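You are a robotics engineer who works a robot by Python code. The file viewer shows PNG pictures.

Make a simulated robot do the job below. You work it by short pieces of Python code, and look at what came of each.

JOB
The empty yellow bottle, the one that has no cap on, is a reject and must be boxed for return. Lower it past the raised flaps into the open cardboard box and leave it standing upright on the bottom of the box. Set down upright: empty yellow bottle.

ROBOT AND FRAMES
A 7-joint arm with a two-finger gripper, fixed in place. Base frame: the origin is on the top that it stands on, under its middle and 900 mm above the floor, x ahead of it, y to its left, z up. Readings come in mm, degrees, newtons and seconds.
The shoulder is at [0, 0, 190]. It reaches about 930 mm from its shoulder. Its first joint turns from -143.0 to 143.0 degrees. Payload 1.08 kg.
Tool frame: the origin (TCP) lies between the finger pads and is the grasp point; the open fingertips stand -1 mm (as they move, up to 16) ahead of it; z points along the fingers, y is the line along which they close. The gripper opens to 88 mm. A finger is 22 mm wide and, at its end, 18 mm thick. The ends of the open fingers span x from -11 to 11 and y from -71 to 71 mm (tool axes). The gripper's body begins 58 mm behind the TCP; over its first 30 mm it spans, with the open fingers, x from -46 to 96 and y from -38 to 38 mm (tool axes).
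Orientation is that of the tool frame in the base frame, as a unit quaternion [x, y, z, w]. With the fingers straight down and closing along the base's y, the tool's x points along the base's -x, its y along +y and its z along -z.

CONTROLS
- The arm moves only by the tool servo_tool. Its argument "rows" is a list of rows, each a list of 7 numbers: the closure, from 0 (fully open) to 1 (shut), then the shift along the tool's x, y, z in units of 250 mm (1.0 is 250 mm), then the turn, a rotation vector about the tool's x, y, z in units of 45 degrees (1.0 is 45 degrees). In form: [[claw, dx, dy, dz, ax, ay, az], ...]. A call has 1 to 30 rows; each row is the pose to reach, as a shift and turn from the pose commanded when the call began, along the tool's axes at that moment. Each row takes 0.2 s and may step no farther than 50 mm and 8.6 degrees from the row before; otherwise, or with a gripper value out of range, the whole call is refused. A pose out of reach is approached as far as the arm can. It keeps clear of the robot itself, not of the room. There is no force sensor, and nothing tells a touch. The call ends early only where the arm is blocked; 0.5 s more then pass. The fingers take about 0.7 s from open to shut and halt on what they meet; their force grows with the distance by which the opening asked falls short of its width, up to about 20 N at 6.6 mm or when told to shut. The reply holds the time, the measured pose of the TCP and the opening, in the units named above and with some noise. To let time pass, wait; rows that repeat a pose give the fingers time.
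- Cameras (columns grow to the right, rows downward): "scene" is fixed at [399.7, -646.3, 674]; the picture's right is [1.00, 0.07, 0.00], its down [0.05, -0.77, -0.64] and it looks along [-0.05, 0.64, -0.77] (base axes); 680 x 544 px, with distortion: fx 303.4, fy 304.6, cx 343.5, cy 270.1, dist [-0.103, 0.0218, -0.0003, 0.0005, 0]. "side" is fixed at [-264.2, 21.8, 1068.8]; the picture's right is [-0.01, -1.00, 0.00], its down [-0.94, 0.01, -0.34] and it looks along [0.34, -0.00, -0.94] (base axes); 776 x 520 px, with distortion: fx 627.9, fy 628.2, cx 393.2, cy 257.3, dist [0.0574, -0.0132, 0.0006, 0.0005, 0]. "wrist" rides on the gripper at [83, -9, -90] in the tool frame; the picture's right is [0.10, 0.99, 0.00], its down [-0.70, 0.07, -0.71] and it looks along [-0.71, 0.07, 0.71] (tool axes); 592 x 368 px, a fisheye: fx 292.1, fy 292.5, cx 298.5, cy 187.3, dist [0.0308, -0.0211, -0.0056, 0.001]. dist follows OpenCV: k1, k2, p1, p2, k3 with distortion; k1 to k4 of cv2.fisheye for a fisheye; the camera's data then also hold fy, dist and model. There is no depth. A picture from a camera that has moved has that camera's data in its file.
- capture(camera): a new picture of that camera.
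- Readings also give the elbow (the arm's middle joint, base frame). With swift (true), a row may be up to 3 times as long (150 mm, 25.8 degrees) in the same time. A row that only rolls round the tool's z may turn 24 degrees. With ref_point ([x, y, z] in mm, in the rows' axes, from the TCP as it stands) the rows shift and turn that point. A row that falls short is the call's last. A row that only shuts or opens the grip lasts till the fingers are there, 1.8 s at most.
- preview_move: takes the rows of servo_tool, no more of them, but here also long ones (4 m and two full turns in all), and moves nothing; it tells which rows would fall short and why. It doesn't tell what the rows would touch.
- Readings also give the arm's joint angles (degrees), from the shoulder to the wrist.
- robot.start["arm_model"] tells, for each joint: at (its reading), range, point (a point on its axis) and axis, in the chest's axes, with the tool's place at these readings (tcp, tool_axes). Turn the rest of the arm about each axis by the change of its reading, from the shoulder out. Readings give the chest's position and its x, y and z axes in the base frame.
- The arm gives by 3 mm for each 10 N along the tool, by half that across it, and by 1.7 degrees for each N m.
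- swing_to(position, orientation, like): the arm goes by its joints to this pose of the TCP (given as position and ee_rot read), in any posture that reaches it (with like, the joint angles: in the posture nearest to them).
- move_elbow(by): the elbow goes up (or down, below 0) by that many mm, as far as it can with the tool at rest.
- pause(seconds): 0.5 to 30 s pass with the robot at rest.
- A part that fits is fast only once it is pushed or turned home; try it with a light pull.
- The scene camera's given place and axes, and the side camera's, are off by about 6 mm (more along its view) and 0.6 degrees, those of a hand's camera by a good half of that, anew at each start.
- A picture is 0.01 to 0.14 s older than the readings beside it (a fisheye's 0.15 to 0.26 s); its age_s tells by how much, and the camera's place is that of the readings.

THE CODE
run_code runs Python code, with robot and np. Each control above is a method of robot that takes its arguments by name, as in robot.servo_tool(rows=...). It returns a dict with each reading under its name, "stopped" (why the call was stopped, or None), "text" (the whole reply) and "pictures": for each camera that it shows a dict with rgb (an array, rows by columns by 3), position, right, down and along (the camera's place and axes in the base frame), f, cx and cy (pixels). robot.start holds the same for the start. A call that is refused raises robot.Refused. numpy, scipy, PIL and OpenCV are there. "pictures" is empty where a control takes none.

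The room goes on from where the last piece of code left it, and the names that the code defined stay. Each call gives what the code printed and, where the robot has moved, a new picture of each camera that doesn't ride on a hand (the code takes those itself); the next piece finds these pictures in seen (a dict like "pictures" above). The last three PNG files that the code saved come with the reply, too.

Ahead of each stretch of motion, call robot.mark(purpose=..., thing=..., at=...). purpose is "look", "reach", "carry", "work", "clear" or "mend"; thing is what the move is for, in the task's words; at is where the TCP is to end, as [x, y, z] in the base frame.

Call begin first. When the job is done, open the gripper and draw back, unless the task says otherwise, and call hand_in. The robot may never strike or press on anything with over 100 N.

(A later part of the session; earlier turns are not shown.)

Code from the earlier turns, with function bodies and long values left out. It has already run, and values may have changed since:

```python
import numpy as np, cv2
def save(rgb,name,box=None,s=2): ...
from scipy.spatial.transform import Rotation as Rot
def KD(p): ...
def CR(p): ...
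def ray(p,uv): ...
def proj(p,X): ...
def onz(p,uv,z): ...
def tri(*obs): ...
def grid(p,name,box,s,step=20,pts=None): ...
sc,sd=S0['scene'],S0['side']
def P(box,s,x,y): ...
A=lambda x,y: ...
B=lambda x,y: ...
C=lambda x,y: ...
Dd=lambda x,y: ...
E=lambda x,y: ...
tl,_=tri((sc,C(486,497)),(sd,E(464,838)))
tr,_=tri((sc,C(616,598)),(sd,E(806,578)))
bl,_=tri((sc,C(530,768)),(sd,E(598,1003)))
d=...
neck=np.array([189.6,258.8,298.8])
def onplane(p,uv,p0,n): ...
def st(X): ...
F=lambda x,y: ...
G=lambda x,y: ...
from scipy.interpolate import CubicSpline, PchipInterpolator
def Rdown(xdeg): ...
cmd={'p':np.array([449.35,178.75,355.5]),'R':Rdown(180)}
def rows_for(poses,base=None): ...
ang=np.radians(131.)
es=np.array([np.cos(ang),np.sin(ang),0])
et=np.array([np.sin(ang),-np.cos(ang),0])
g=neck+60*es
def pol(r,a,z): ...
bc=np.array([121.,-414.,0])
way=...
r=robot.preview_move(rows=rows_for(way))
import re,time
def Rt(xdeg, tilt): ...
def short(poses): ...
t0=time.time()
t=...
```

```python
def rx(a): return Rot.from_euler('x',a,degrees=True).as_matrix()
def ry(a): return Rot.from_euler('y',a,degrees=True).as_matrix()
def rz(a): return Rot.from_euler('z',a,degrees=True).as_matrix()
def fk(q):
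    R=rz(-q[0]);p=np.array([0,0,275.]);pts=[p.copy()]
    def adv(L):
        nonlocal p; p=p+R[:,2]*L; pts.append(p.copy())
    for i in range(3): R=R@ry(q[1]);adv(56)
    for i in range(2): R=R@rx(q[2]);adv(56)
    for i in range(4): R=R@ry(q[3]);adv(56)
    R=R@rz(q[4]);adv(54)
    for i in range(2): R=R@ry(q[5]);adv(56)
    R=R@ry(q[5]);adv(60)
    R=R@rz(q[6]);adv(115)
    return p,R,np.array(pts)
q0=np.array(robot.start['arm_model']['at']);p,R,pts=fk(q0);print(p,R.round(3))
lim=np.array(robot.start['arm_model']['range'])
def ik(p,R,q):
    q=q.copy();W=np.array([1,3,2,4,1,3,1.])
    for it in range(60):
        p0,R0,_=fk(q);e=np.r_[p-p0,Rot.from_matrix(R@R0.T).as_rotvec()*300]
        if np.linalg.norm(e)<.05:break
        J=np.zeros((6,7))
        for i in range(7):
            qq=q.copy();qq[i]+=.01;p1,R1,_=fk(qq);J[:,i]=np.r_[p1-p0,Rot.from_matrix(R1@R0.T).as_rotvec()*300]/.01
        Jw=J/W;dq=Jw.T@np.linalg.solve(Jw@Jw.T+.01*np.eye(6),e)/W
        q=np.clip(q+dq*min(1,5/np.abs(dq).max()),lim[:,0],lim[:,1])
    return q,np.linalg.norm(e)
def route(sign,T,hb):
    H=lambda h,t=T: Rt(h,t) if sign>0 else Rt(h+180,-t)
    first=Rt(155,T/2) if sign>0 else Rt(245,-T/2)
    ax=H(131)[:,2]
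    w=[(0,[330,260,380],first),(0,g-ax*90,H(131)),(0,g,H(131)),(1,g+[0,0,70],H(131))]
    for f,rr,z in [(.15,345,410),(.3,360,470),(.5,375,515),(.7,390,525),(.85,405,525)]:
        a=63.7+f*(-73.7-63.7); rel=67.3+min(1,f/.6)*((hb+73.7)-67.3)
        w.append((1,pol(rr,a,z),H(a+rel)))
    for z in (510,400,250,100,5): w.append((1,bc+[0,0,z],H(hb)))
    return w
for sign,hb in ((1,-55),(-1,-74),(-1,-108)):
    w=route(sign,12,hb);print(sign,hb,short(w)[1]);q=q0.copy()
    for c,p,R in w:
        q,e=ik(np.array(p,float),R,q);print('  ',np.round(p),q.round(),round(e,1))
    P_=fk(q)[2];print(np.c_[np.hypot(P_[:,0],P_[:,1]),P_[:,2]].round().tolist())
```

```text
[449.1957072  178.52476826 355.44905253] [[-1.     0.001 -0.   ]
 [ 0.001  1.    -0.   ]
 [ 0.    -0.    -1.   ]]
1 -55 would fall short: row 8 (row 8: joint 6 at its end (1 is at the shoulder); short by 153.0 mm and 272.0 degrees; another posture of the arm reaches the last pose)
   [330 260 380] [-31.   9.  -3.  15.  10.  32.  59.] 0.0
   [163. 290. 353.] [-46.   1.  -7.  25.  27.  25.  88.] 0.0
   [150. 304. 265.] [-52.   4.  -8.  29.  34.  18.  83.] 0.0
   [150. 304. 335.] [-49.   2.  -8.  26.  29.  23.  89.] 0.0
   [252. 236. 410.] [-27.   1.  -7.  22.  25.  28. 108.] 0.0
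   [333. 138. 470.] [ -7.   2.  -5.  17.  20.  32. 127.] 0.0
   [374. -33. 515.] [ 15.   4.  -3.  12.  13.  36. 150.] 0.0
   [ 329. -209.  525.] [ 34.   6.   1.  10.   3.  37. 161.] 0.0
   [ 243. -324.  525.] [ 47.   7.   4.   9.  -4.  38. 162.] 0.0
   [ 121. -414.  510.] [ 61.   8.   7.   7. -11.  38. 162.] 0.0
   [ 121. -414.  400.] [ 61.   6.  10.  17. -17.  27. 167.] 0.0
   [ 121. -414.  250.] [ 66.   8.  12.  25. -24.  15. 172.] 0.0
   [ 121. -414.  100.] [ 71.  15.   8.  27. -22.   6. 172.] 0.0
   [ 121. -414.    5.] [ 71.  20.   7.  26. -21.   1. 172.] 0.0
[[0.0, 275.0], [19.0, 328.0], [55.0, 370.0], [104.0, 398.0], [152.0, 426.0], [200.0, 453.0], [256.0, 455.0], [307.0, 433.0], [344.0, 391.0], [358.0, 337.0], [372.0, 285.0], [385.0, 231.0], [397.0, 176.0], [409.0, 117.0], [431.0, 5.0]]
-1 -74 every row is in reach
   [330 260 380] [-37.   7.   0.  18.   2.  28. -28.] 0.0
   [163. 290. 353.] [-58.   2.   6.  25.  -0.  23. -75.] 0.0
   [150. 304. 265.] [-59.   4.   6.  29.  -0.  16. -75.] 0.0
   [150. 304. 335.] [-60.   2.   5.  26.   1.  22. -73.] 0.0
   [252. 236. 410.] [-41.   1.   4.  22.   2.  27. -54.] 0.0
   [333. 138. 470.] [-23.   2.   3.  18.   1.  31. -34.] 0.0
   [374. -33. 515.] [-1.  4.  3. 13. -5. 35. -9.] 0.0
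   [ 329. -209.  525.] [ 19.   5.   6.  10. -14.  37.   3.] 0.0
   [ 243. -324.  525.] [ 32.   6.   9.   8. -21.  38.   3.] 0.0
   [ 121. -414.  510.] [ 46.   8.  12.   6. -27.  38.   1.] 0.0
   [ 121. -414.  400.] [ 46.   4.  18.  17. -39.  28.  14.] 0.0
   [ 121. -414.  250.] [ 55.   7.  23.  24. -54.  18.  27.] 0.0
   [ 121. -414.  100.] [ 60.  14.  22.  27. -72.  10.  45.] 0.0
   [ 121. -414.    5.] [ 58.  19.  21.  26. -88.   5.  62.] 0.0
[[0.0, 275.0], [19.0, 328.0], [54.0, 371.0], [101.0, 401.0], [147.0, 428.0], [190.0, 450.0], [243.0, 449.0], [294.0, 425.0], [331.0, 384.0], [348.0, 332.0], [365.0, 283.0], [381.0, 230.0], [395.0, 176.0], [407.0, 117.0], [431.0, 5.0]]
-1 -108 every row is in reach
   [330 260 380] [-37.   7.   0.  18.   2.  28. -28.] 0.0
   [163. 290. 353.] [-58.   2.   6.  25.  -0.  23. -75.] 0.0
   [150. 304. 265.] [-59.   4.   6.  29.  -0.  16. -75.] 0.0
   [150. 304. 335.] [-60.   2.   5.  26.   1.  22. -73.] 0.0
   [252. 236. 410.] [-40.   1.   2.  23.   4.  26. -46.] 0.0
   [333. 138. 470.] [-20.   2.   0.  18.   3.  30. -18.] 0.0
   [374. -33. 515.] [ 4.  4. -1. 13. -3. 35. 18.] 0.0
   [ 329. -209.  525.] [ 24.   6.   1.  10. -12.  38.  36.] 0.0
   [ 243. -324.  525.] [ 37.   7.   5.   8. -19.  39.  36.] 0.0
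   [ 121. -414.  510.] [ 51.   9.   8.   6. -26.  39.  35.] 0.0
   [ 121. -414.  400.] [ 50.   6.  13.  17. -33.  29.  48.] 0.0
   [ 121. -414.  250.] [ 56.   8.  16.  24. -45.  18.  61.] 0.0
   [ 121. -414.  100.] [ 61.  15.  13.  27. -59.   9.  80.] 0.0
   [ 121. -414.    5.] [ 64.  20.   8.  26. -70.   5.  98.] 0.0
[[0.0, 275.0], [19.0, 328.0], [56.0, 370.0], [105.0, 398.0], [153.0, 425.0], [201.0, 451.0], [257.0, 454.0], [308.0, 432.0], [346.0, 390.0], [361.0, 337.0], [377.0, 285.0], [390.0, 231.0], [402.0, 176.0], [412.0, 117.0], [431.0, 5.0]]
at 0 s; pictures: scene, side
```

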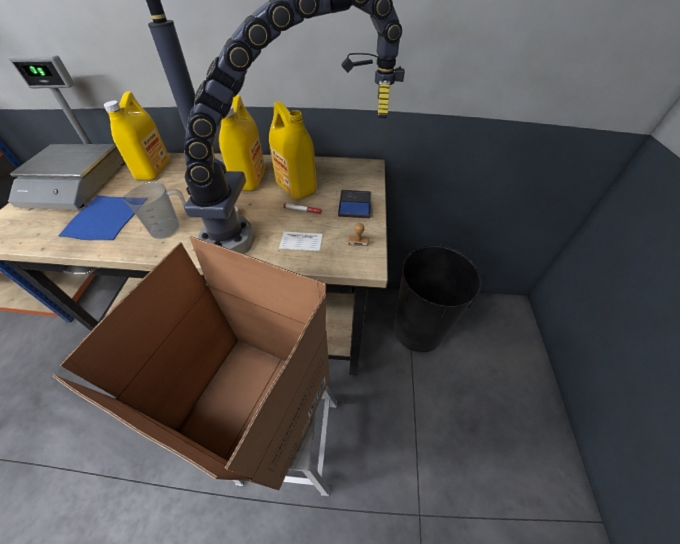

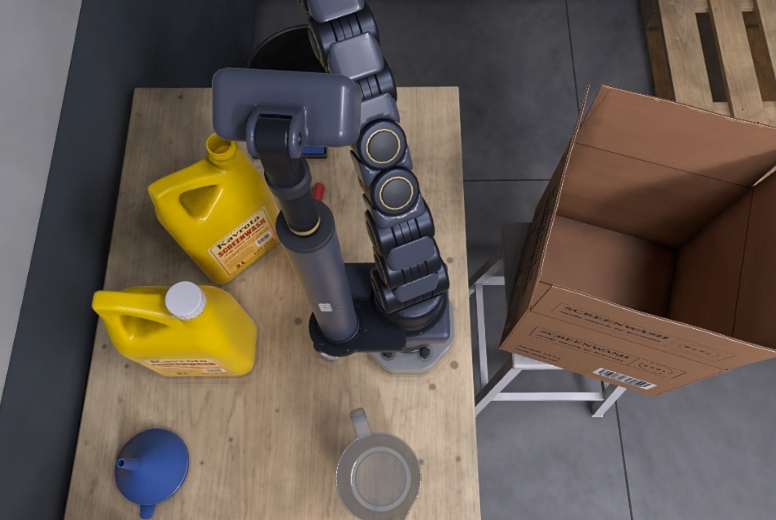

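```python
T=12.
def H(h,t=T): return Rt(h+180,-t)   # h: heading from neck to handle end
def build(way,vmax=42,wmax=7.5,ramp=3):
    # way: list of (closure,pos,heading,tilt); smooth curve, eased speed
    W=np.array([[c,*p,h,t] for c,p,h,t in way],float)
    seg=np.maximum(np.linalg.norm(np.diff(W[:,1:4],axis=0),axis=1)/vmax,np.linalg.norm(np.diff(W[:,4:6],axis=0),axis=1)/wmax)
    f=PchipInterpolator(np.r_[0,np.cumsum(seg)],W,axis=0);u=np.linspace(0,seg.sum(),2000);D=f(u)
    ds=np.maximum(np.linalg.norm(np.diff(D[:,1:4],axis=0),axis=1)/vmax,np.linalg.norm(np.diff(D[:,4:6],axis=0),axis=1)/wmax)
    S=np.r_[0,np.cumsum(ds)];n=1
    while True:
        v=np.array([min(1,(i+.6)/ramp,(n-i-.4)/ramp) for i in range(n)])
        if v.sum()>=S[-1]:break
        n+=1
    ss=np.cumsum(v)/v.sum()*S[-1];Q=f(np.interp(ss,S,u))
    return [(float(np.clip(q[0],0,1)),q[1:4],H(q[4],q[5])) for q in Q]
def run(poses):
    r=robot.servo_tool(rows=rows_for(poses))
    cmd['p']=np.array(poses[-1][1],float);cmd['R']=poses[-1][2]
    Rm=Rot.from_quat(r['ee_rot']).as_matrix()
    print(r['text']);print('err',(np.array(r['position'])-cmd['p']).round(1),Rot.from_matrix(Rm@cmd['R'].T).as_rotvec(degrees=True).round(2))
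    return r
# hand geometry check from the scene picture
for nm,q in (('cam low',G(912,288)),('body low',G(1058,336)),('body left',G(1022,320)),('tip',G(1050,470))):
    print(nm,onplane(sc,q,np.array([0,170 if nm!='tip' else 125,0.]),np.array([0,1.,0])).round())
ax=H(131)[:,2];pre=g-ax*80
ps=build([(0,cmd['p'],0,0),(.15,[305,235,378],68,6),(.3,pre,131,T)])
print(len(ps),pre,short(ps)[1])
if not short(ps)[0]:
    robot.mark(purpose='reach',thing='empty yellow bottle',at=[float(v) for v in g])
    r=run(ps)
    robot_w=robot.capture(camera='wrist');w1=robot_w['pictures']['wrist']
    grid(w1,'a.png',(0,0,592,368),2,50,pts=[g,neck,neck+108*es,g+[0,0,14]])
```

```text
cam low [351. 170. 438.]
body low [442. 170. 414.]
body left [419. 170. 422.]
tip [442. 125. 349.]
21 [161.14864562 291.52953922 343.25180806] every row is in reach
clock: 4.6
position: [161.4, 291.1, 343.3]
ee_rot: [0.904, -0.415, -0.094, -0.043]
grip_width: 63.4
joint angles: [-60.8, 1.6, 9.4, 25.9, -7.8, 22.6, -69.5]
elbow: [122.7, 101.8, 632.9]
joints allow a turn about the tool's z of: [40.0, -130.0]
chest position: [1.2, -0.1, 275.4]
chest axes: [[1.0, 0.0, 0.0], [0.0, 1.0, 0.0], [0.0, 0.0, 1.0]]
err [ 0.3 -0.4  0. ] [-0.11 -0.08 -0.32]
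at 5 s; pictures: scene, side, a.png
```

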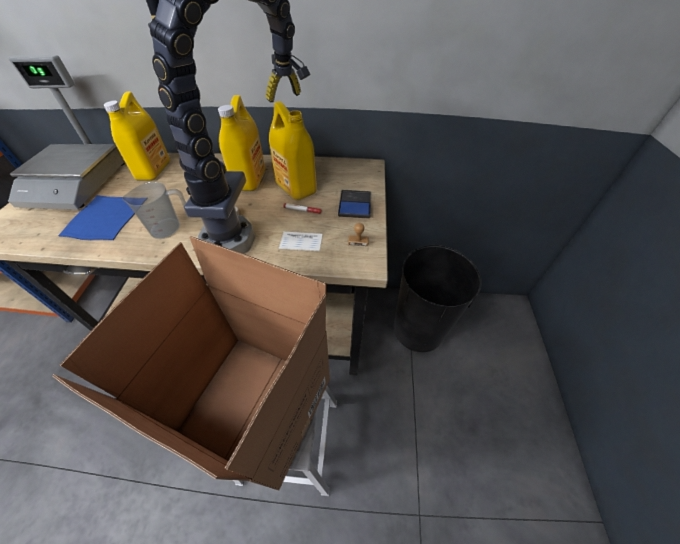

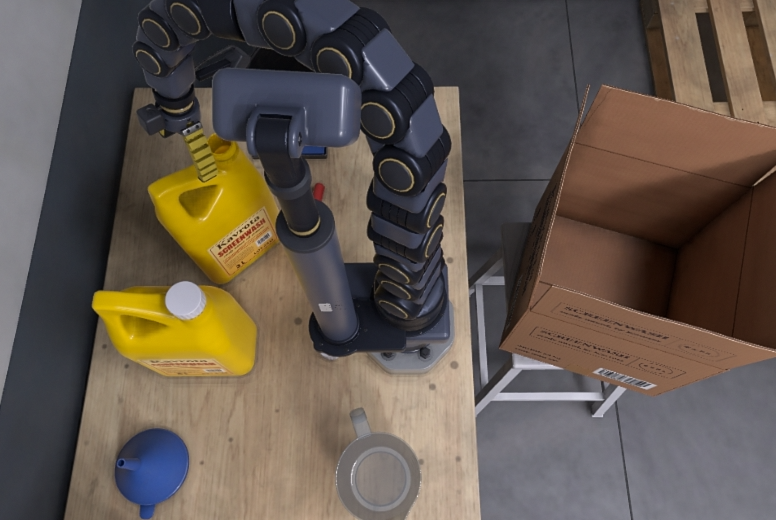

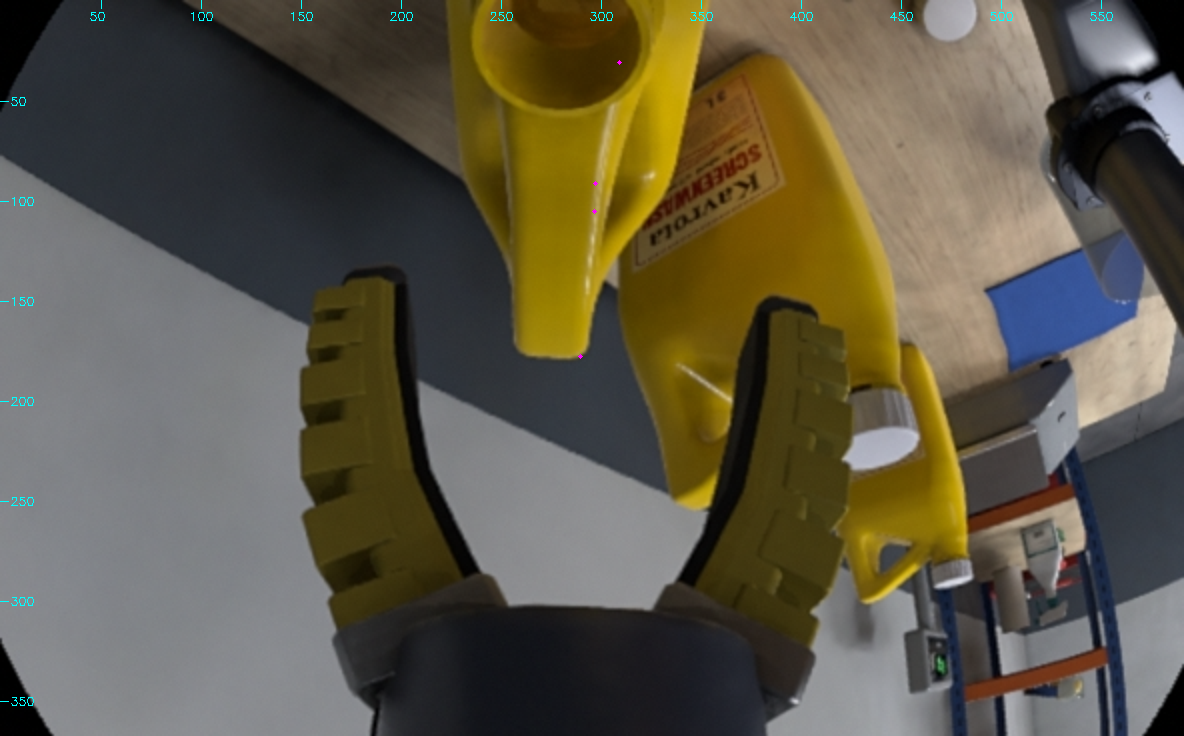

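```python
sc1,sd1=seen['scene'],seen['side']
Wp=lambda x,y:P((0,0),2,x,y)
Rm=cmd['R'];pm=cmd['p']
def tool(X): return (Rm.T@(X-pm)).round(1)
print('cam in tool',tool(w1['position']))
for nm,q in (('Ltip in',(404,270)),('Rtip in',(760,300)),('Ltip out',(346,274)),('Rtip out',(815,308)),('Lbase',(478,573)),('Rbase',(680,583))):
    print(nm,tool(onplane(w1,Wp(*q),pm+Rm[:,0]*10,Rm[:,0])))
for nm,q,z in (('neck L',(472,35),299),('neck R',(646,45),299),('neck far',(558,113),299),('end L',(516,348),296),('end R',(587,352),296),('mid L',(508,200),280),('mid R',(606,200),280)):
    X=onz(w1,Wp(*q),z);print(nm,X.round(1),st(X))
print(tri((w1,Wp(551,356)),(sd,E(140,495)),(sc,C(545,130))))
grid(w1,'a.png',(200,0,380,200),5,10)
grid(sd1,'b.png',(120,80,280,240),6,10,pts=[pm,pm+Rm@[0,32,10],pm+Rm@[0,-32,10],pm+Rm@[0,0,-58]])
grid(sc1,'c.png',(245,40,335,150),9,10,pts=[pm,pm+Rm@[0,32,10],pm+Rm@[0,-32,10],pm+Rm@[0,0,-58]])
```

```text
cam in tool [ 83.3  -7.9 -89.3]
Ltip in [ 10.  -42.6  12.2]
Rtip in [10.  35.7 11.3]
Ltip out [ 10.  -55.4   9.8]
Rtip out [10.  49.  10.6]
Lbase [ 10.  -16.8 -55.1]
Rbase [ 10.   10.9 -55.2]
neck L [215.7 275.7 299. ] [ -4.3  30.8 299. ]
neck R [189.2 252.  299. ] [ -4.9  -4.7 299. ]
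neck far [189.5 277.3 299. ] [ 14.   12.1 299. ]
end L [134.6 356.4 296. ] [109.7  22.5 296. ]
end R [116.3 339.7 296. ] [109.1  -2.3 296. ]
mid L [171.8 318.9 280. ] [ 57.  26. 280.]
mid R [152.  297.9 280. ] [ 54.2  -2.7 280. ]
(array([119.7, 346.3, 296.5]), [5.5, 5.8, 3.2])
at 5 s; pictures: a.png, b.png, c.png
```

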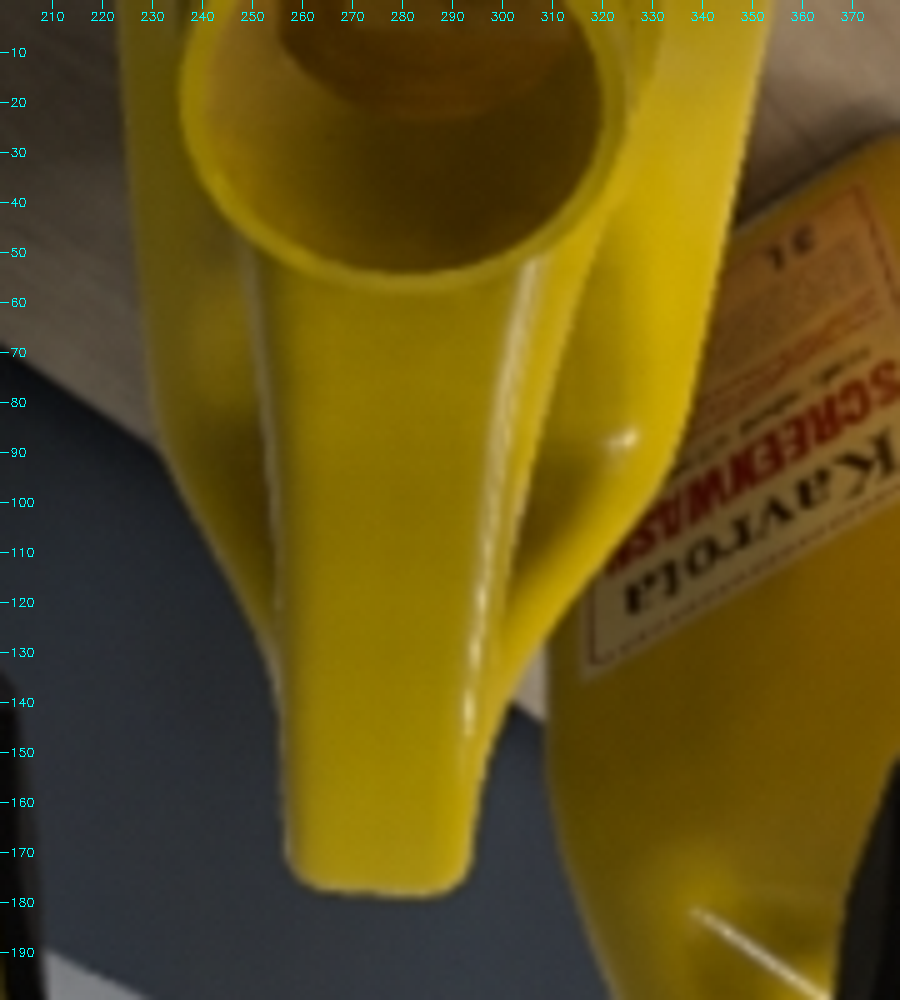

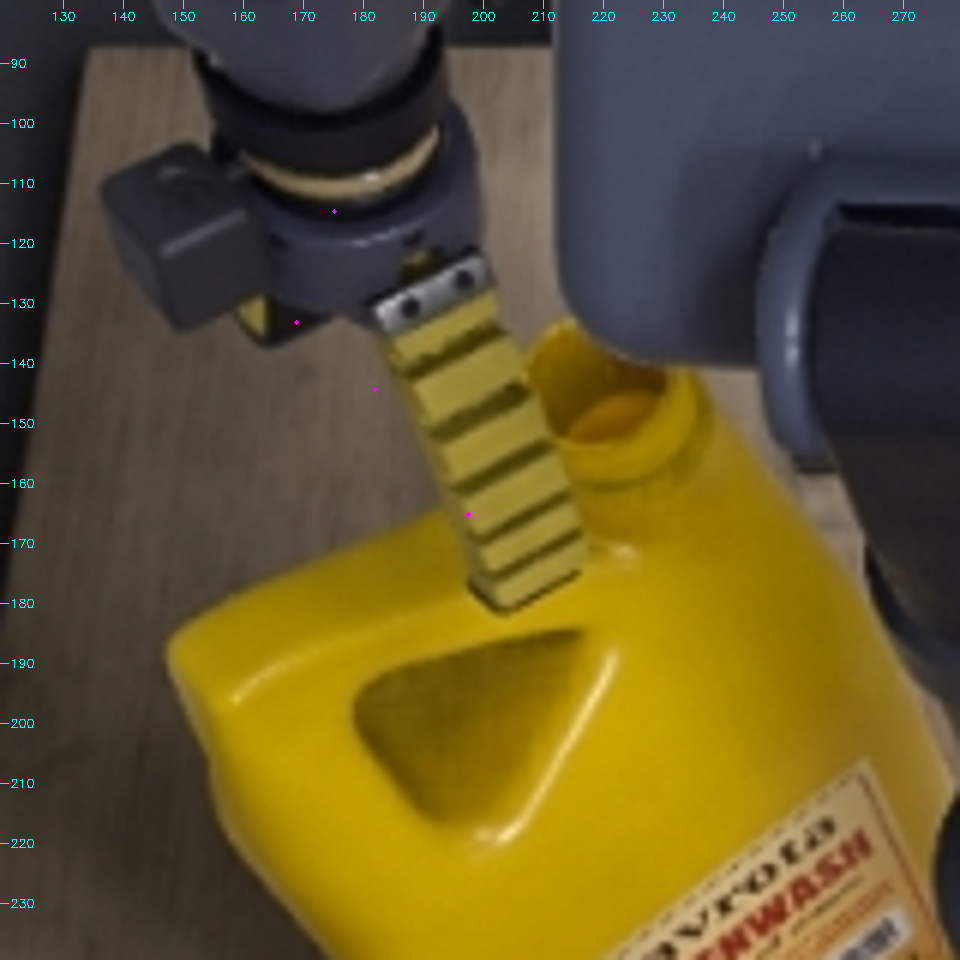

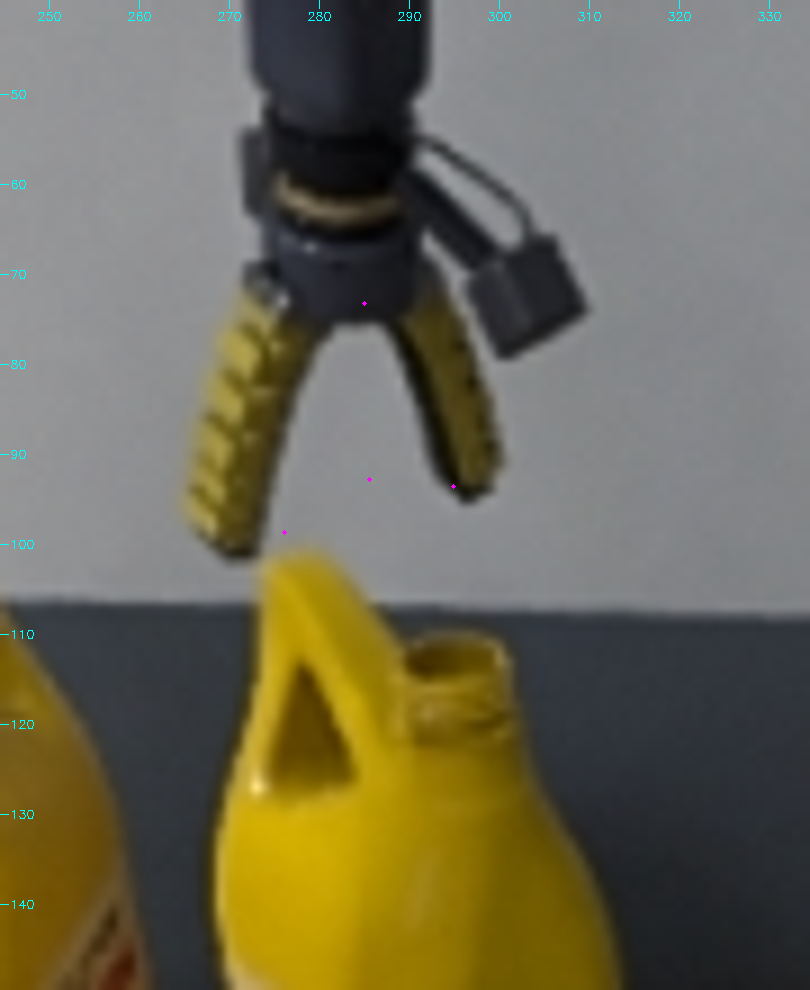

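```python
hg=132.3
g2=g+8*et-1*es; ax=H(hg)[:,2]
ps=build([(.3,cmd['p'],131,T),(.3,g2-ax*40,hg,T),(.3,g2,hg,T)],vmax=22,ramp=2)
ps+= [(1,g2,H(hg))]
print(len(ps),g2)
robot.mark(purpose='reach',thing='empty yellow bottle',at=[float(v) for v in g2])
r=run(ps)
w2=robot.capture(camera='wrist')['pictures']['wrist']
grid(w2,'a.png',(0,0,592,368),2,50)
grid(robot.capture(camera='side')['pictures']['side'],'b.png',(120,100,300,300),5,10)
grid(robot.capture(camera='scene')['pictures']['scene'],'c.png',(245,60,335,210),7,10)
```

```text
7 [156.93019393 308.57633747 265.        ]
clock: 7.7
position: [158.2, 308.0, 266.9]
ee_rot: [0.909, -0.403, -0.095, -0.043]
grip_width: 37.4
joint angles: [-60.7, 4.2, 9.6, 28.5, -9.1, 16.8, -70.7]
elbow: [142.0, 138.7, 595.9]
joints allow a turn about the tool's z of: [110.0, -130.0]
chest position: [1.2, -0.1, 275.4]
chest axes: [[1.0, 0.0, 0.0], [0.0, 1.0, 0.0], [0.0, 0.0, 1.0]]
err [ 1.3 -0.6  1.9] [ 0.04 -0.09 -0.13]
at 8 s; pictures: scene, side, a.png, b.png, c.png
```

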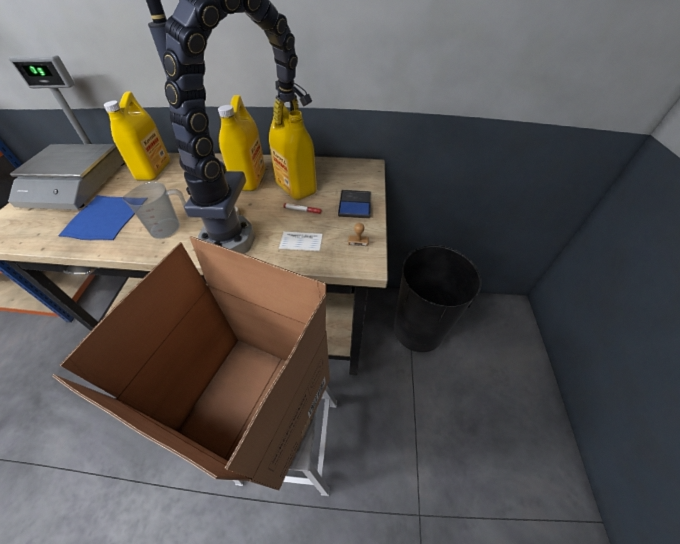

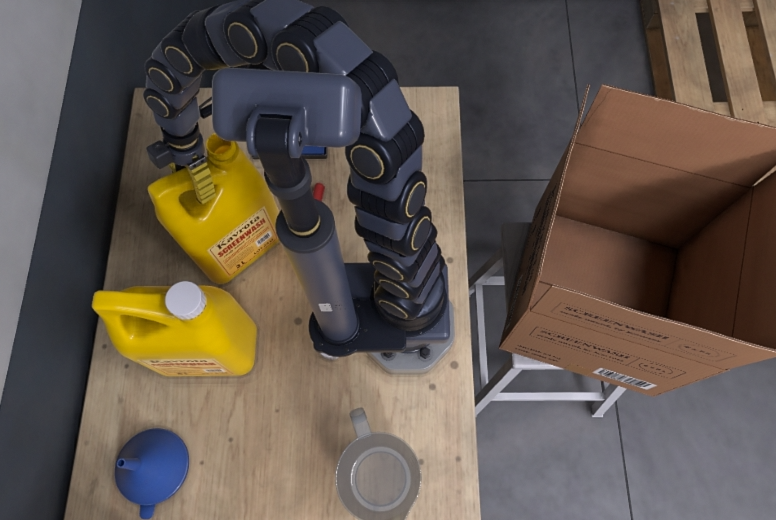

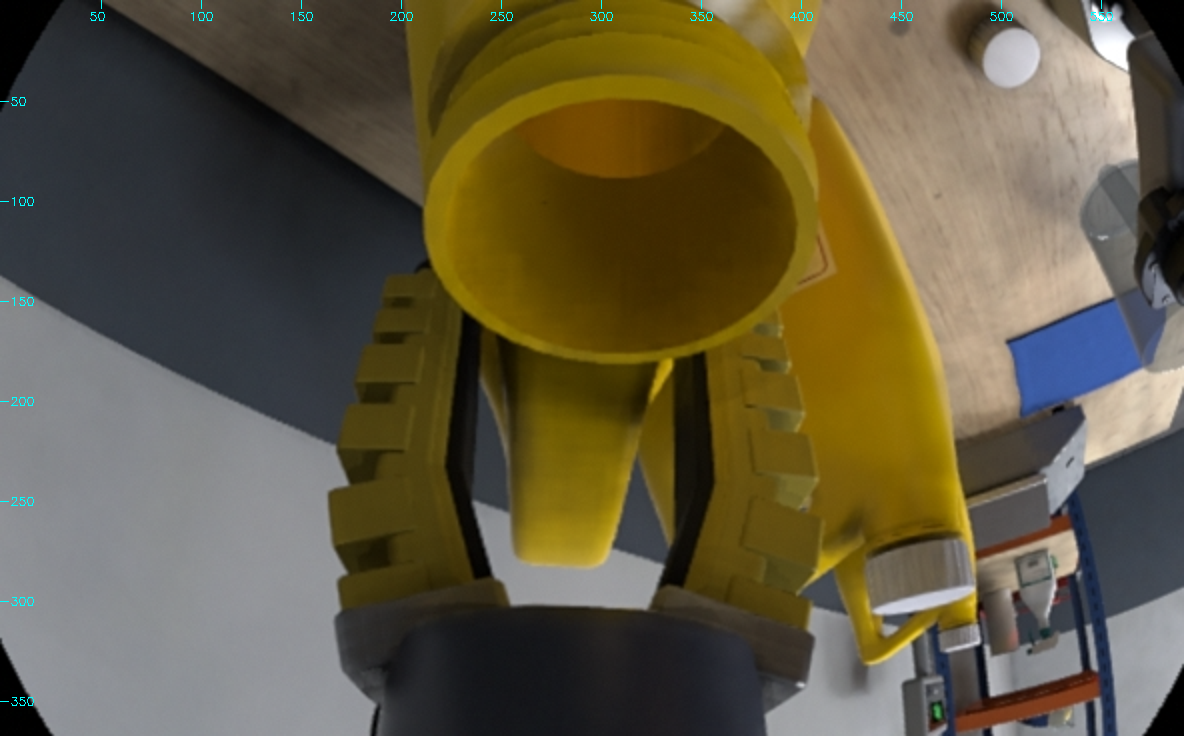

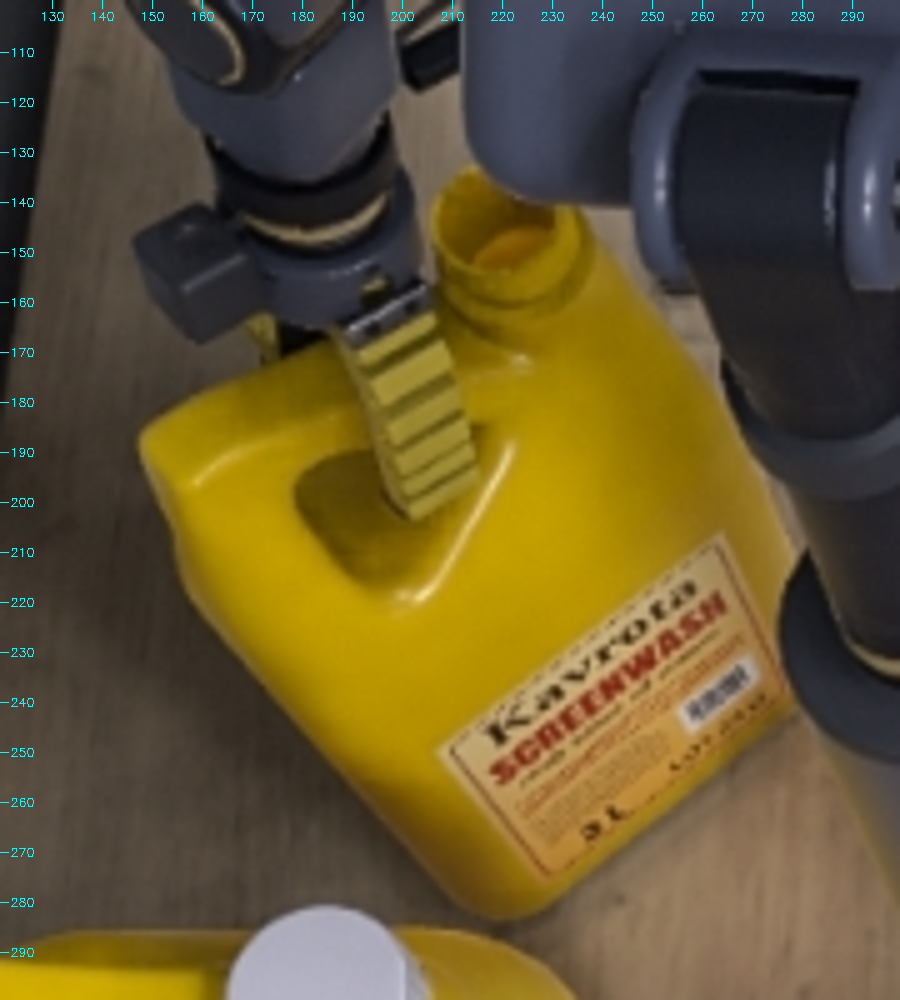

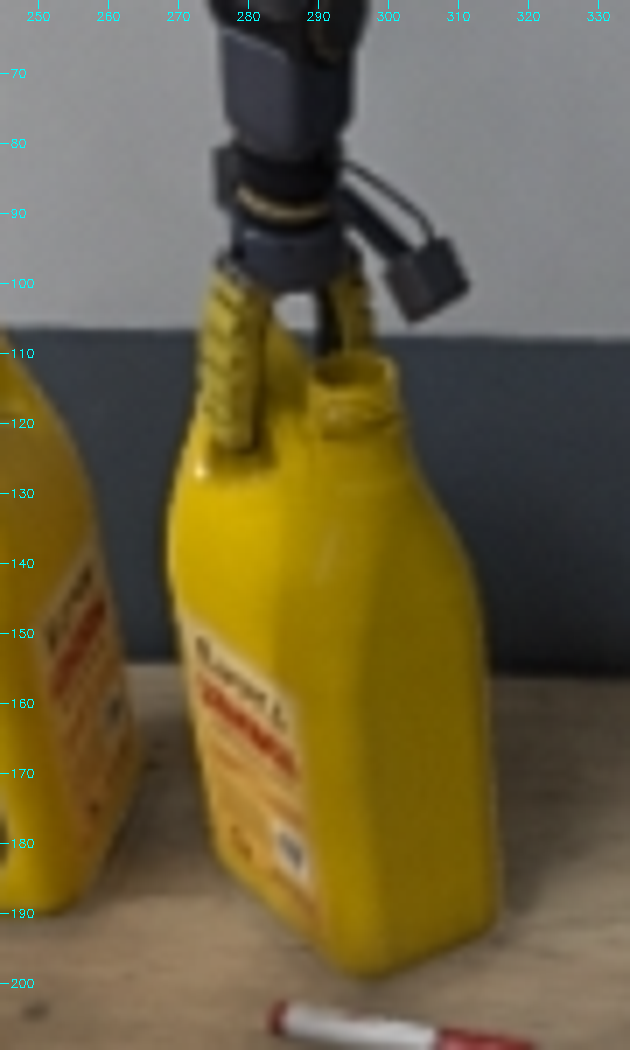

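```python
ps=build([(1,cmd['p'],hg,T),(1,g2+[2,-1,30],hg,T),(1,g2+[10,-5,60],hg,T)],vmax=18,ramp=2)
robot.mark(purpose='carry',thing='empty yellow bottle',at=[125.,-425.,13.])
r=run(ps)
w3=robot.capture(camera='wrist')['pictures']['wrist']
grid(w3,'a.png',(0,0,592,368),2,50)
grid(robot.capture(camera='side')['pictures']['side'],'b.png',(120,80,300,300),5,10)
grid(robot.capture(camera='scene')['pictures']['scene'],'c.png',(245,40,335,210),6,10)
```

```text
clock: 9.3
position: [169.3, 303.3, 325.7]
ee_rot: [0.909, -0.403, -0.095, -0.043]
grip_width: 35.4
joint angles: [-61.3, 2.8, 9.9, 25.8, -8.9, 21.7, -70.9]
elbow: [133.8, 117.2, 622.5]
joints allow a turn about the tool's z of: [70.0, -120.0]
chest position: [1.2, -0.1, 275.4]
chest axes: [[1.0, 0.0, 0.0], [0.0, 1.0, 0.0], [0.0, 0.0, 1.0]]
err [ 2.4 -0.3  0.7] [ 0.04 -0.09 -0.13]
at 9 s; pictures: scene, side, a.png, b.png, c.png
```

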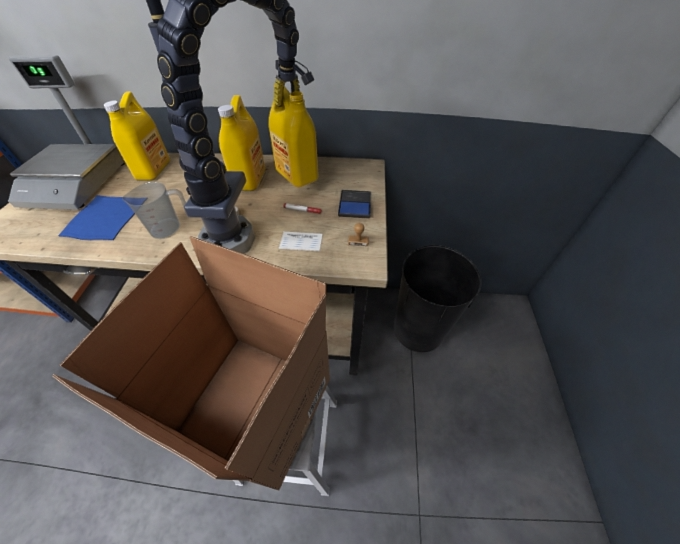

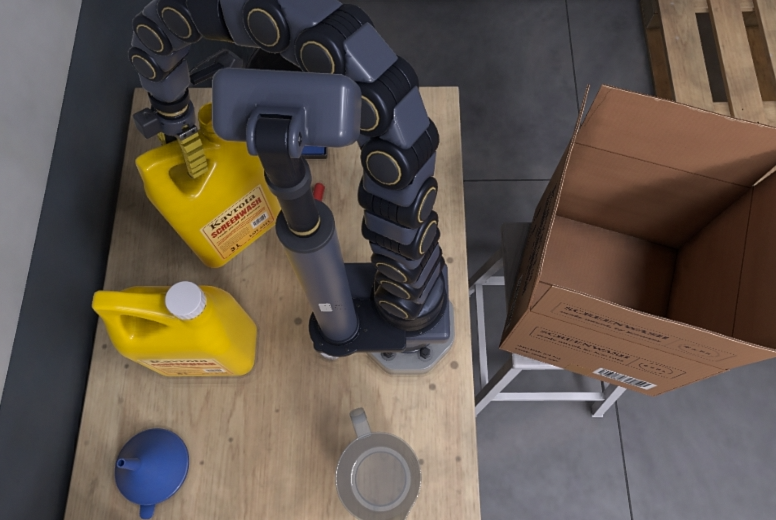

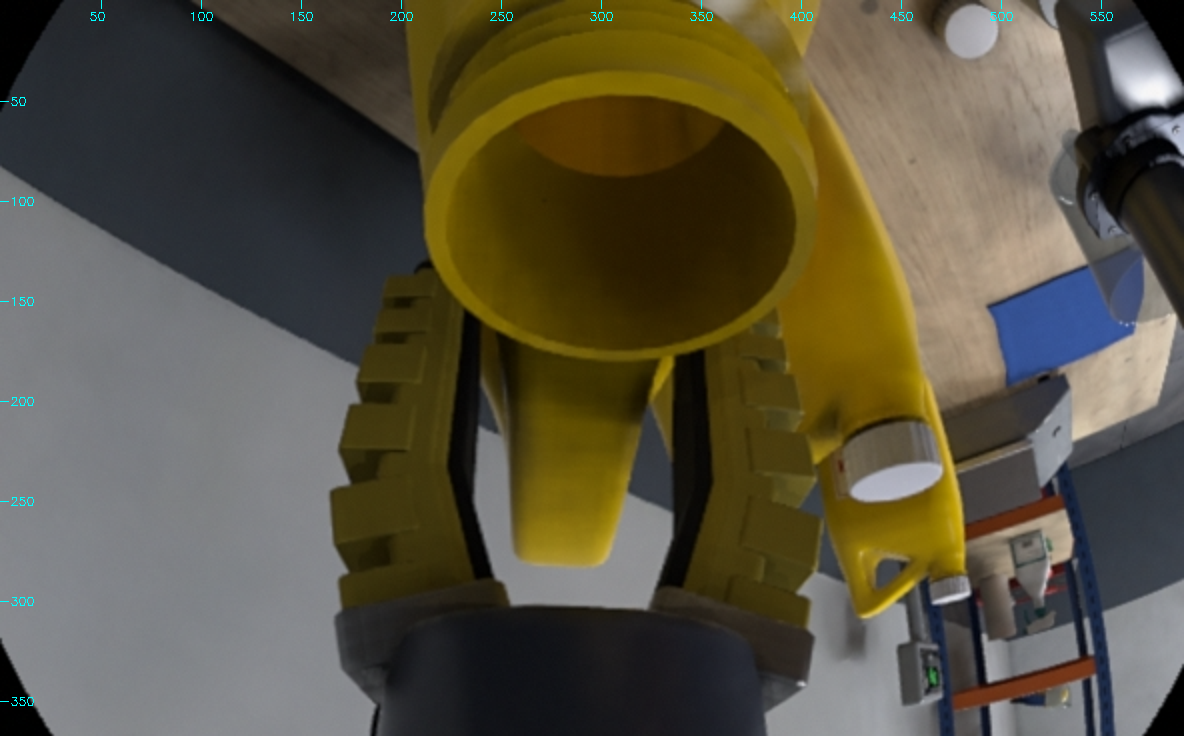

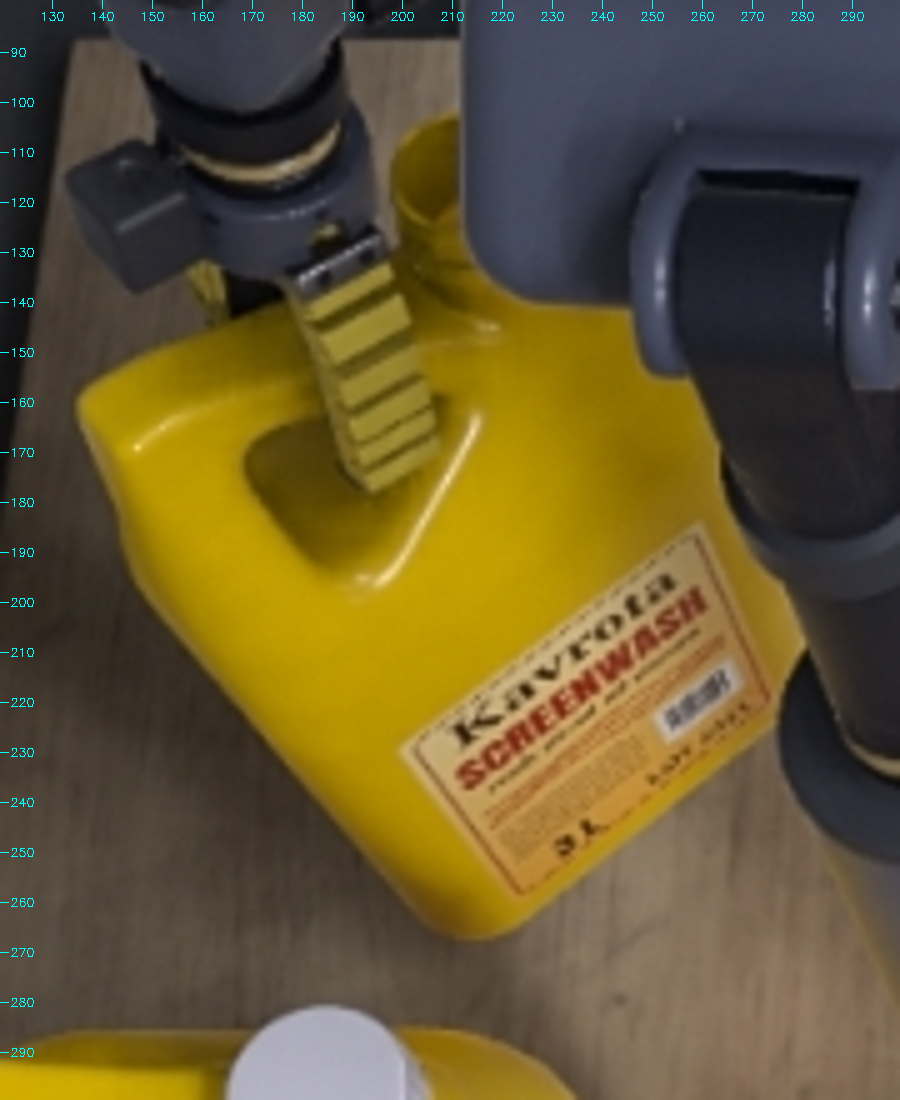

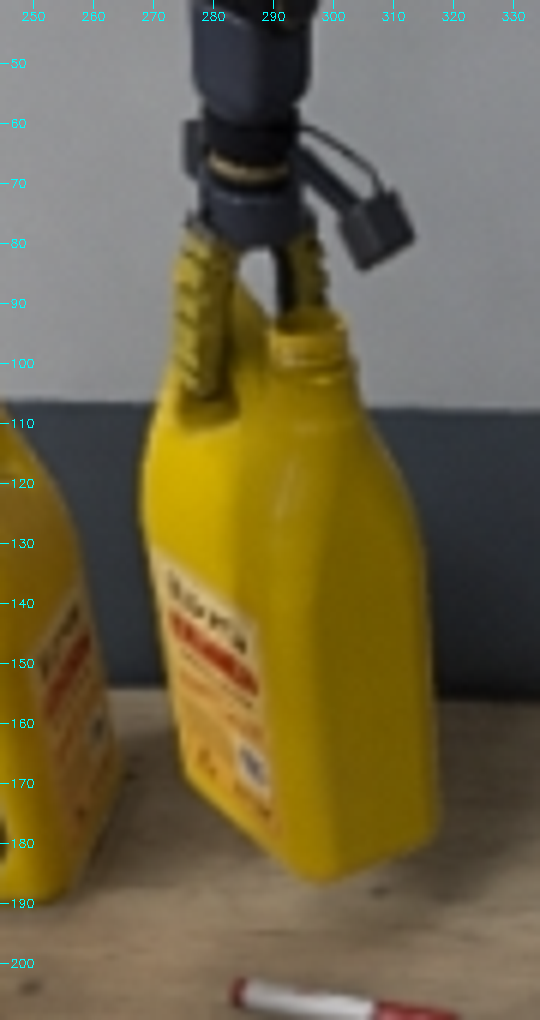

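```python
w4=robot.capture(camera='wrist')['pictures']['wrist']
def shift(a,b,box=(205,20,410,185)):
    f=lambda p:cv2.cvtColor(np.asarray(p['rgb']).astype(np.uint8),cv2.COLOR_RGB2GRAY).astype(np.float32)
    A_,B_=f(a),f(b);x0,y0,x1,y1=box;M=np.eye(2,3,dtype=np.float32)
    cc,M=cv2.findTransformECC(A_[y0:y1,x0:x1],B_[y0:y1,x0:x1],M,cv2.MOTION_TRANSLATION);return round(cc,3),M[:,2].round(2)
print('slip px',shift(w2,w3),shift(w3,w4))
off=np.array([5,1,0.])
rim=np.array([[10,-208.6,52],[332.5,-315.8,52],[233,-620.4,52],[-89.3,-511.4,52]])+off
flt=[((14.4,-188,210),(338.8,-299,211)),((340.4,-321.7,210),(238,-622,210)),((228,-635,210),(-94,-526,210)),((-92,-510,210),(4.5,-207.8,210))]
cloud=[]
for i in range(4):
    a,b=rim[i],rim[(i+1)%4];ta,tb=np.array(flt[i])+off
    for u in np.linspace(0,1,35):
        lo=a+(b-a)*u;hi=ta+(tb-ta)*u
        for v in np.linspace(0,1,17):cloud.append(lo+(hi-lo)*v)
        for z in np.linspace(-250,52,25):cloud.append([lo[0],lo[1],z])
cloud=np.array(cloud);bcen=rim.mean(0);print(bcen)
def clear(p,R,q,held=True):
    Rb=R@H(0).T;L=(cloud-p)@Rb
    d=np.maximum(np.abs(L-[-12,0,-117])-[86,55,151],0);db=np.linalg.norm(d,axis=1).min()
    dc=np.linalg.norm(cloud-(p+R@[88,-9,-95]),axis=1).min()-25
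    P_=fk(q)[2][:-1];P_=np.vstack([P_,(P_[1:]+P_[:-1])/2,p+R@[0,0,-70]])
    da=min(np.linalg.norm(cloud-x,axis=1).min() for x in P_)-45
    return round(db),round(dc),round(da)
hb=-18.3;eb=np.array([np.cos(np.radians(hb)),np.sin(np.radians(hb)),0])
pb=bcen+18*eb;pb[2]=0;print(pb)
carry=[(1,cmd['p'],hg,T),(1,pol(355,48,400),116,T),(1,pol(362,22,475),84,T),(1,pol(368,-8,520),44,T),(1,pol(372,-35,530),10,T),(1,pol(378,-57,526),-12,T),(1,pol(405,-68,500),hb,T)]
down=[(1,pb+[0,0,440],hb,T),(1,pb+[0,0,300],hb,T),(1,pb+[0,0,50],hb,T)]
psA=build(carry,vmax=44,wmax=7.5);print(len(psA))
allp=build(carry+down,vmax=44,wmax=7.5);print(len(allp))
print(short(psA)[1]);print(short(psA[::2]+build(carry[-1:]+down[:-1]+[(1,pb+[0,0,0],hb,T)]))[1])
q=np.array(r['joint angles'])
for c,p,R in allp:
    q,e=ik(p,R,q);print(p.round(),q.round(),round(e,1),clear(p,R,q))
```

```text
slip px (0.958, array([-0.29, -1.45], dtype=float32)) (1.0, array([-0.01,  0.01], dtype=float32))
[ 126.55 -413.05   52.  ]
[ 143.6396586  -418.70186421    0.        ]
25
36
every row is in reach
every row is in reach
[172. 302. 331.] [-61.   3.  10.  25.  -9.  22. -71.] 0.0 (415, 481, 154)
[187. 295. 348.] [-59.   3.  10.  24.  -8.  24. -70.] 0.0 (411, 482, 154)
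[211. 283. 374.] [-56.   2.  10.  23.  -8.  26. -69.] 0.0 (402, 482, 154)
[238. 263. 401.] [-52.   2.   9.  21.  -8.  28. -66.] 0.0 (388, 478, 154)
[266. 239. 423.] [-48.   3.  10.  19.  -8.  30. -65.] 0.0 (371, 470, 154)
[292. 210. 441.] [-43.   3.  10.  18.  -9.  31. -63.] 0.0 (352, 460, 154)
[315. 179. 457.] [-39.   3.  10.  16.  -9.  33. -61.] 0.0 (330, 449, 154)
[332. 147. 471.] [-35.   3.  10.  15. -10.  34. -59.] 0.0 (308, 436, 154)
[341. 115. 482.] [-31.   3.  10.  14. -11.  35. -57.] 0.0 (285, 424, 154)
[349.  81. 493.] [-27.   3.  11.  14. -13.  36. -54.] 0.0 (262, 413, 154)
[356.  47. 502.] [-23.   3.  11.  13. -14.  37. -52.] 0.0 (228, 404, 154)
[361.  12. 510.] [-20.   3.  11.  12. -15.  37. -50.] 0.0 (193, 396, 154)
[364. -24. 517.] [-16.   4.  12.  11. -16.  38. -49.] 0.0 (159, 389, 154)
[364. -59. 521.] [-12.   4.  12.  10. -18.  39. -47.] 0.0 (128, 383, 154)
[359. -93. 524.] [ -8.   4.  12.   9. -19.  39. -45.] 0.9 (98, 377, 154)
[ 347. -129.  527.] [ -2.   4.  12.   9. -19.  39. -44.] 3.3 (71, 373, 154)
[ 331. -164.  529.] [  5.   4.  11.   9. -18.  39. -43.] 4.2 (53, 371, 154)
[ 313. -199.  530.] [ 12.   5.  11.   9. -17.  39. -42.] 4.7 (51, 369, 154)
[ 291. -233.  530.] [ 18.   5.  11.   9. -17.  39. -41.] 4.1 (51, 369, 154)
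[ 262. -264.  529.] [ 23.   4.  11.   9. -18.  39. -40.] 1.4 (50, 370, 154)
[ 231. -293.  528.] [ 28.   4.  12.   9. -20.  39. -40.] 1.1 (49, 372, 154)
[ 200. -323.  525.] [ 35.   5.  12.   8. -19.  39. -42.] 4.1 (47, 375, 154)
[ 169. -351.  515.] [ 39.   5.  13.   8. -21.  39. -44.] 0.0 (61, 365, 154)
[ 150. -383.  494.] [ 42.   7.  15.   8. -22.  38. -48.] 0.0 (89, 343, 154)
[ 145. -411.  462.] [ 43.   8.  16.   8. -23.  36. -51.] 0.0 (86, 313, 154)
[ 144. -419.  421.] [ 42.   7.  19.  11. -28.  33. -50.] 0.0 (82, 273, 154)
[ 144. -419.  378.] [ 43.   6.  22.  14. -32.  30. -47.] 0.0 (81, 232, 154)
[ 144. -419.  335.] [ 44.   6.  24.  16. -37.  27. -45.] 0.0 (78, 192, 154)
[ 144. -419.  292.] [ 46.   7.  26.  18. -41.  24. -43.] 0.0 (78, 153, 154)
[ 144. -419.  248.] [ 47.   8.  28.  20. -45.  21. -41.] 0.0 (78, 117, 154)
[ 144. -419.  205.] [ 49.   9.  30.  21. -49.  19. -40.] 0.0 (78, 86, 140)
[ 144. -419.  162.] [ 49.  11.  31.  22. -52.  17. -39.] 0.0 (78, 65, 130)
[ 144. -419.  119.] [ 49.  13.  33.  22. -54.  15. -40.] 0.0 (78, 61, 125)
[ 144. -419.   82.] [ 47.  15.  34.  21. -53.  13. -42.] 0.0 (78, 60, 116)
[ 144. -419.   59.] [ 45.  16.  35.  21. -51.  12. -45.] 0.0 (78, 59, 108)
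[ 144. -419.   50.] [ 45.  17.  35.  21. -50.  11. -46.] 0.0 (78, 59, 106)
at 9 s; pictures: scene, side
```

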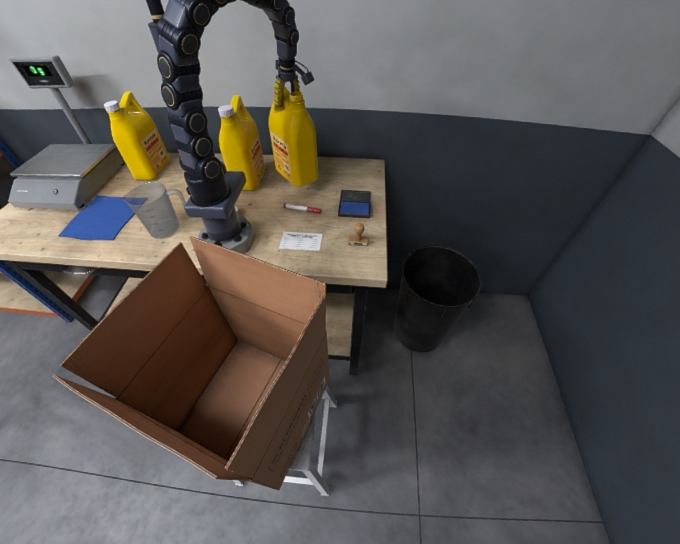

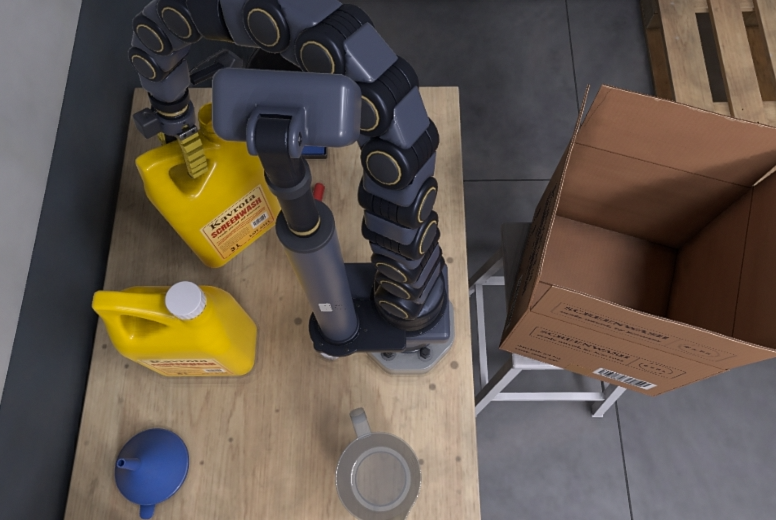

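```python
carry=[(1,cmd['p'],hg,T),(1,pol(352,48,398),114,T),(1,pol(354,22,470),80,T),(1,pol(356,-8,512),40,T),(1,pol(360,-35,521),7,T),(1,pol(368,-57,519),-13,T),(1,pol(402,-68,503),hb,T),(1,pb+[0,0,472],hb,T)]
psA=build(carry,vmax=44,wmax=7.5);print(len(psA));s,t=short(psA);print(t)
q=np.array(r['joint angles']);mins=[]
for c,p,R in psA:
    q,e=ik(p,R,q);mins.append((clear(p,R,q)[0],round(q[5],1),round(e,1)))
print(mins)
if not s and min(m[0] for m in mins)>35:
    robot.mark(purpose='carry',thing='empty yellow bottle',at=[float(pb[0]),float(pb[1]),14.])
    r=run(psA)
    w5=robot.capture(camera='wrist')['pictures']['wrist'];print(shift(w3,w5))
    grid(w5,'a.png',(0,0,592,368),2,50)
```

```text
26
every row is in reach
[(415, np.float64(22.1), np.float64(0.0)), (409, np.float64(23.4), np.float64(0.0)), (399, np.float64(25.5), np.float64(0.0)), (384, np.float64(27.4), np.float64(0.0)), (367, np.float64(29.0), np.float64(0.0)), (349, np.float64(30.5), np.float64(0.0)), (329, np.float64(31.8), np.float64(0.0)), (307, np.float64(32.8), np.float64(0.0)), (286, np.float64(33.6), np.float64(0.0)), (259, np.float64(34.3), np.float64(0.0)), (223, np.float64(35.1), np.float64(0.0)), (189, np.float64(35.9), np.float64(0.0)), (156, np.float64(36.5), np.float64(0.0)), (124, np.float64(36.9), np.float64(0.0)), (94, np.float64(37.3), np.float64(0.0)), (66, np.float64(37.5), np.float64(0.0)), (46, np.float64(37.7), np.float64(0.0)), (42, np.float64(37.9), np.float64(0.0)), (42, np.float64(38.1), np.float64(0.0)), (41, np.float64(38.2), np.float64(0.0)), (41, np.float64(38.5), np.float64(0.0)), (43, np.float64(39.0), np.float64(0.1)), (70, np.float64(39.0), np.float64(1.9)), (89, np.float64(39.0), np.float64(1.8)), (87, np.float64(38.9), np.float64(0.0)), (85, np.float64(38.8), np.float64(0.0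))]
clock: 14.9
position: [145.0, -419.9, 472.6]
ee_rot: [0.159, 0.982, -0.017, 0.105]
grip_width: 35.2
joint angles: [35.0, 9.0, 18.8, 4.2, -28.7, 38.8, -55.0]
elbow: [56.0, -228.5, 628.0]
joints allow a turn about the tool's z of: [220.0, -110.0]
chest position: [1.2, -0.1, 275.4]
chest axes: [[1.0, 0.0, 0.0], [0.0, 1.0, 0.0], [0.0, 0.0, 1.0]]
err [ 1.4 -1.2  0.6] [-0.06 -0.2  -0.09]
(0.544, array([-13.45, -25.03], dtype=float32))
at 15 s; pictures: scene, side, a.png
```

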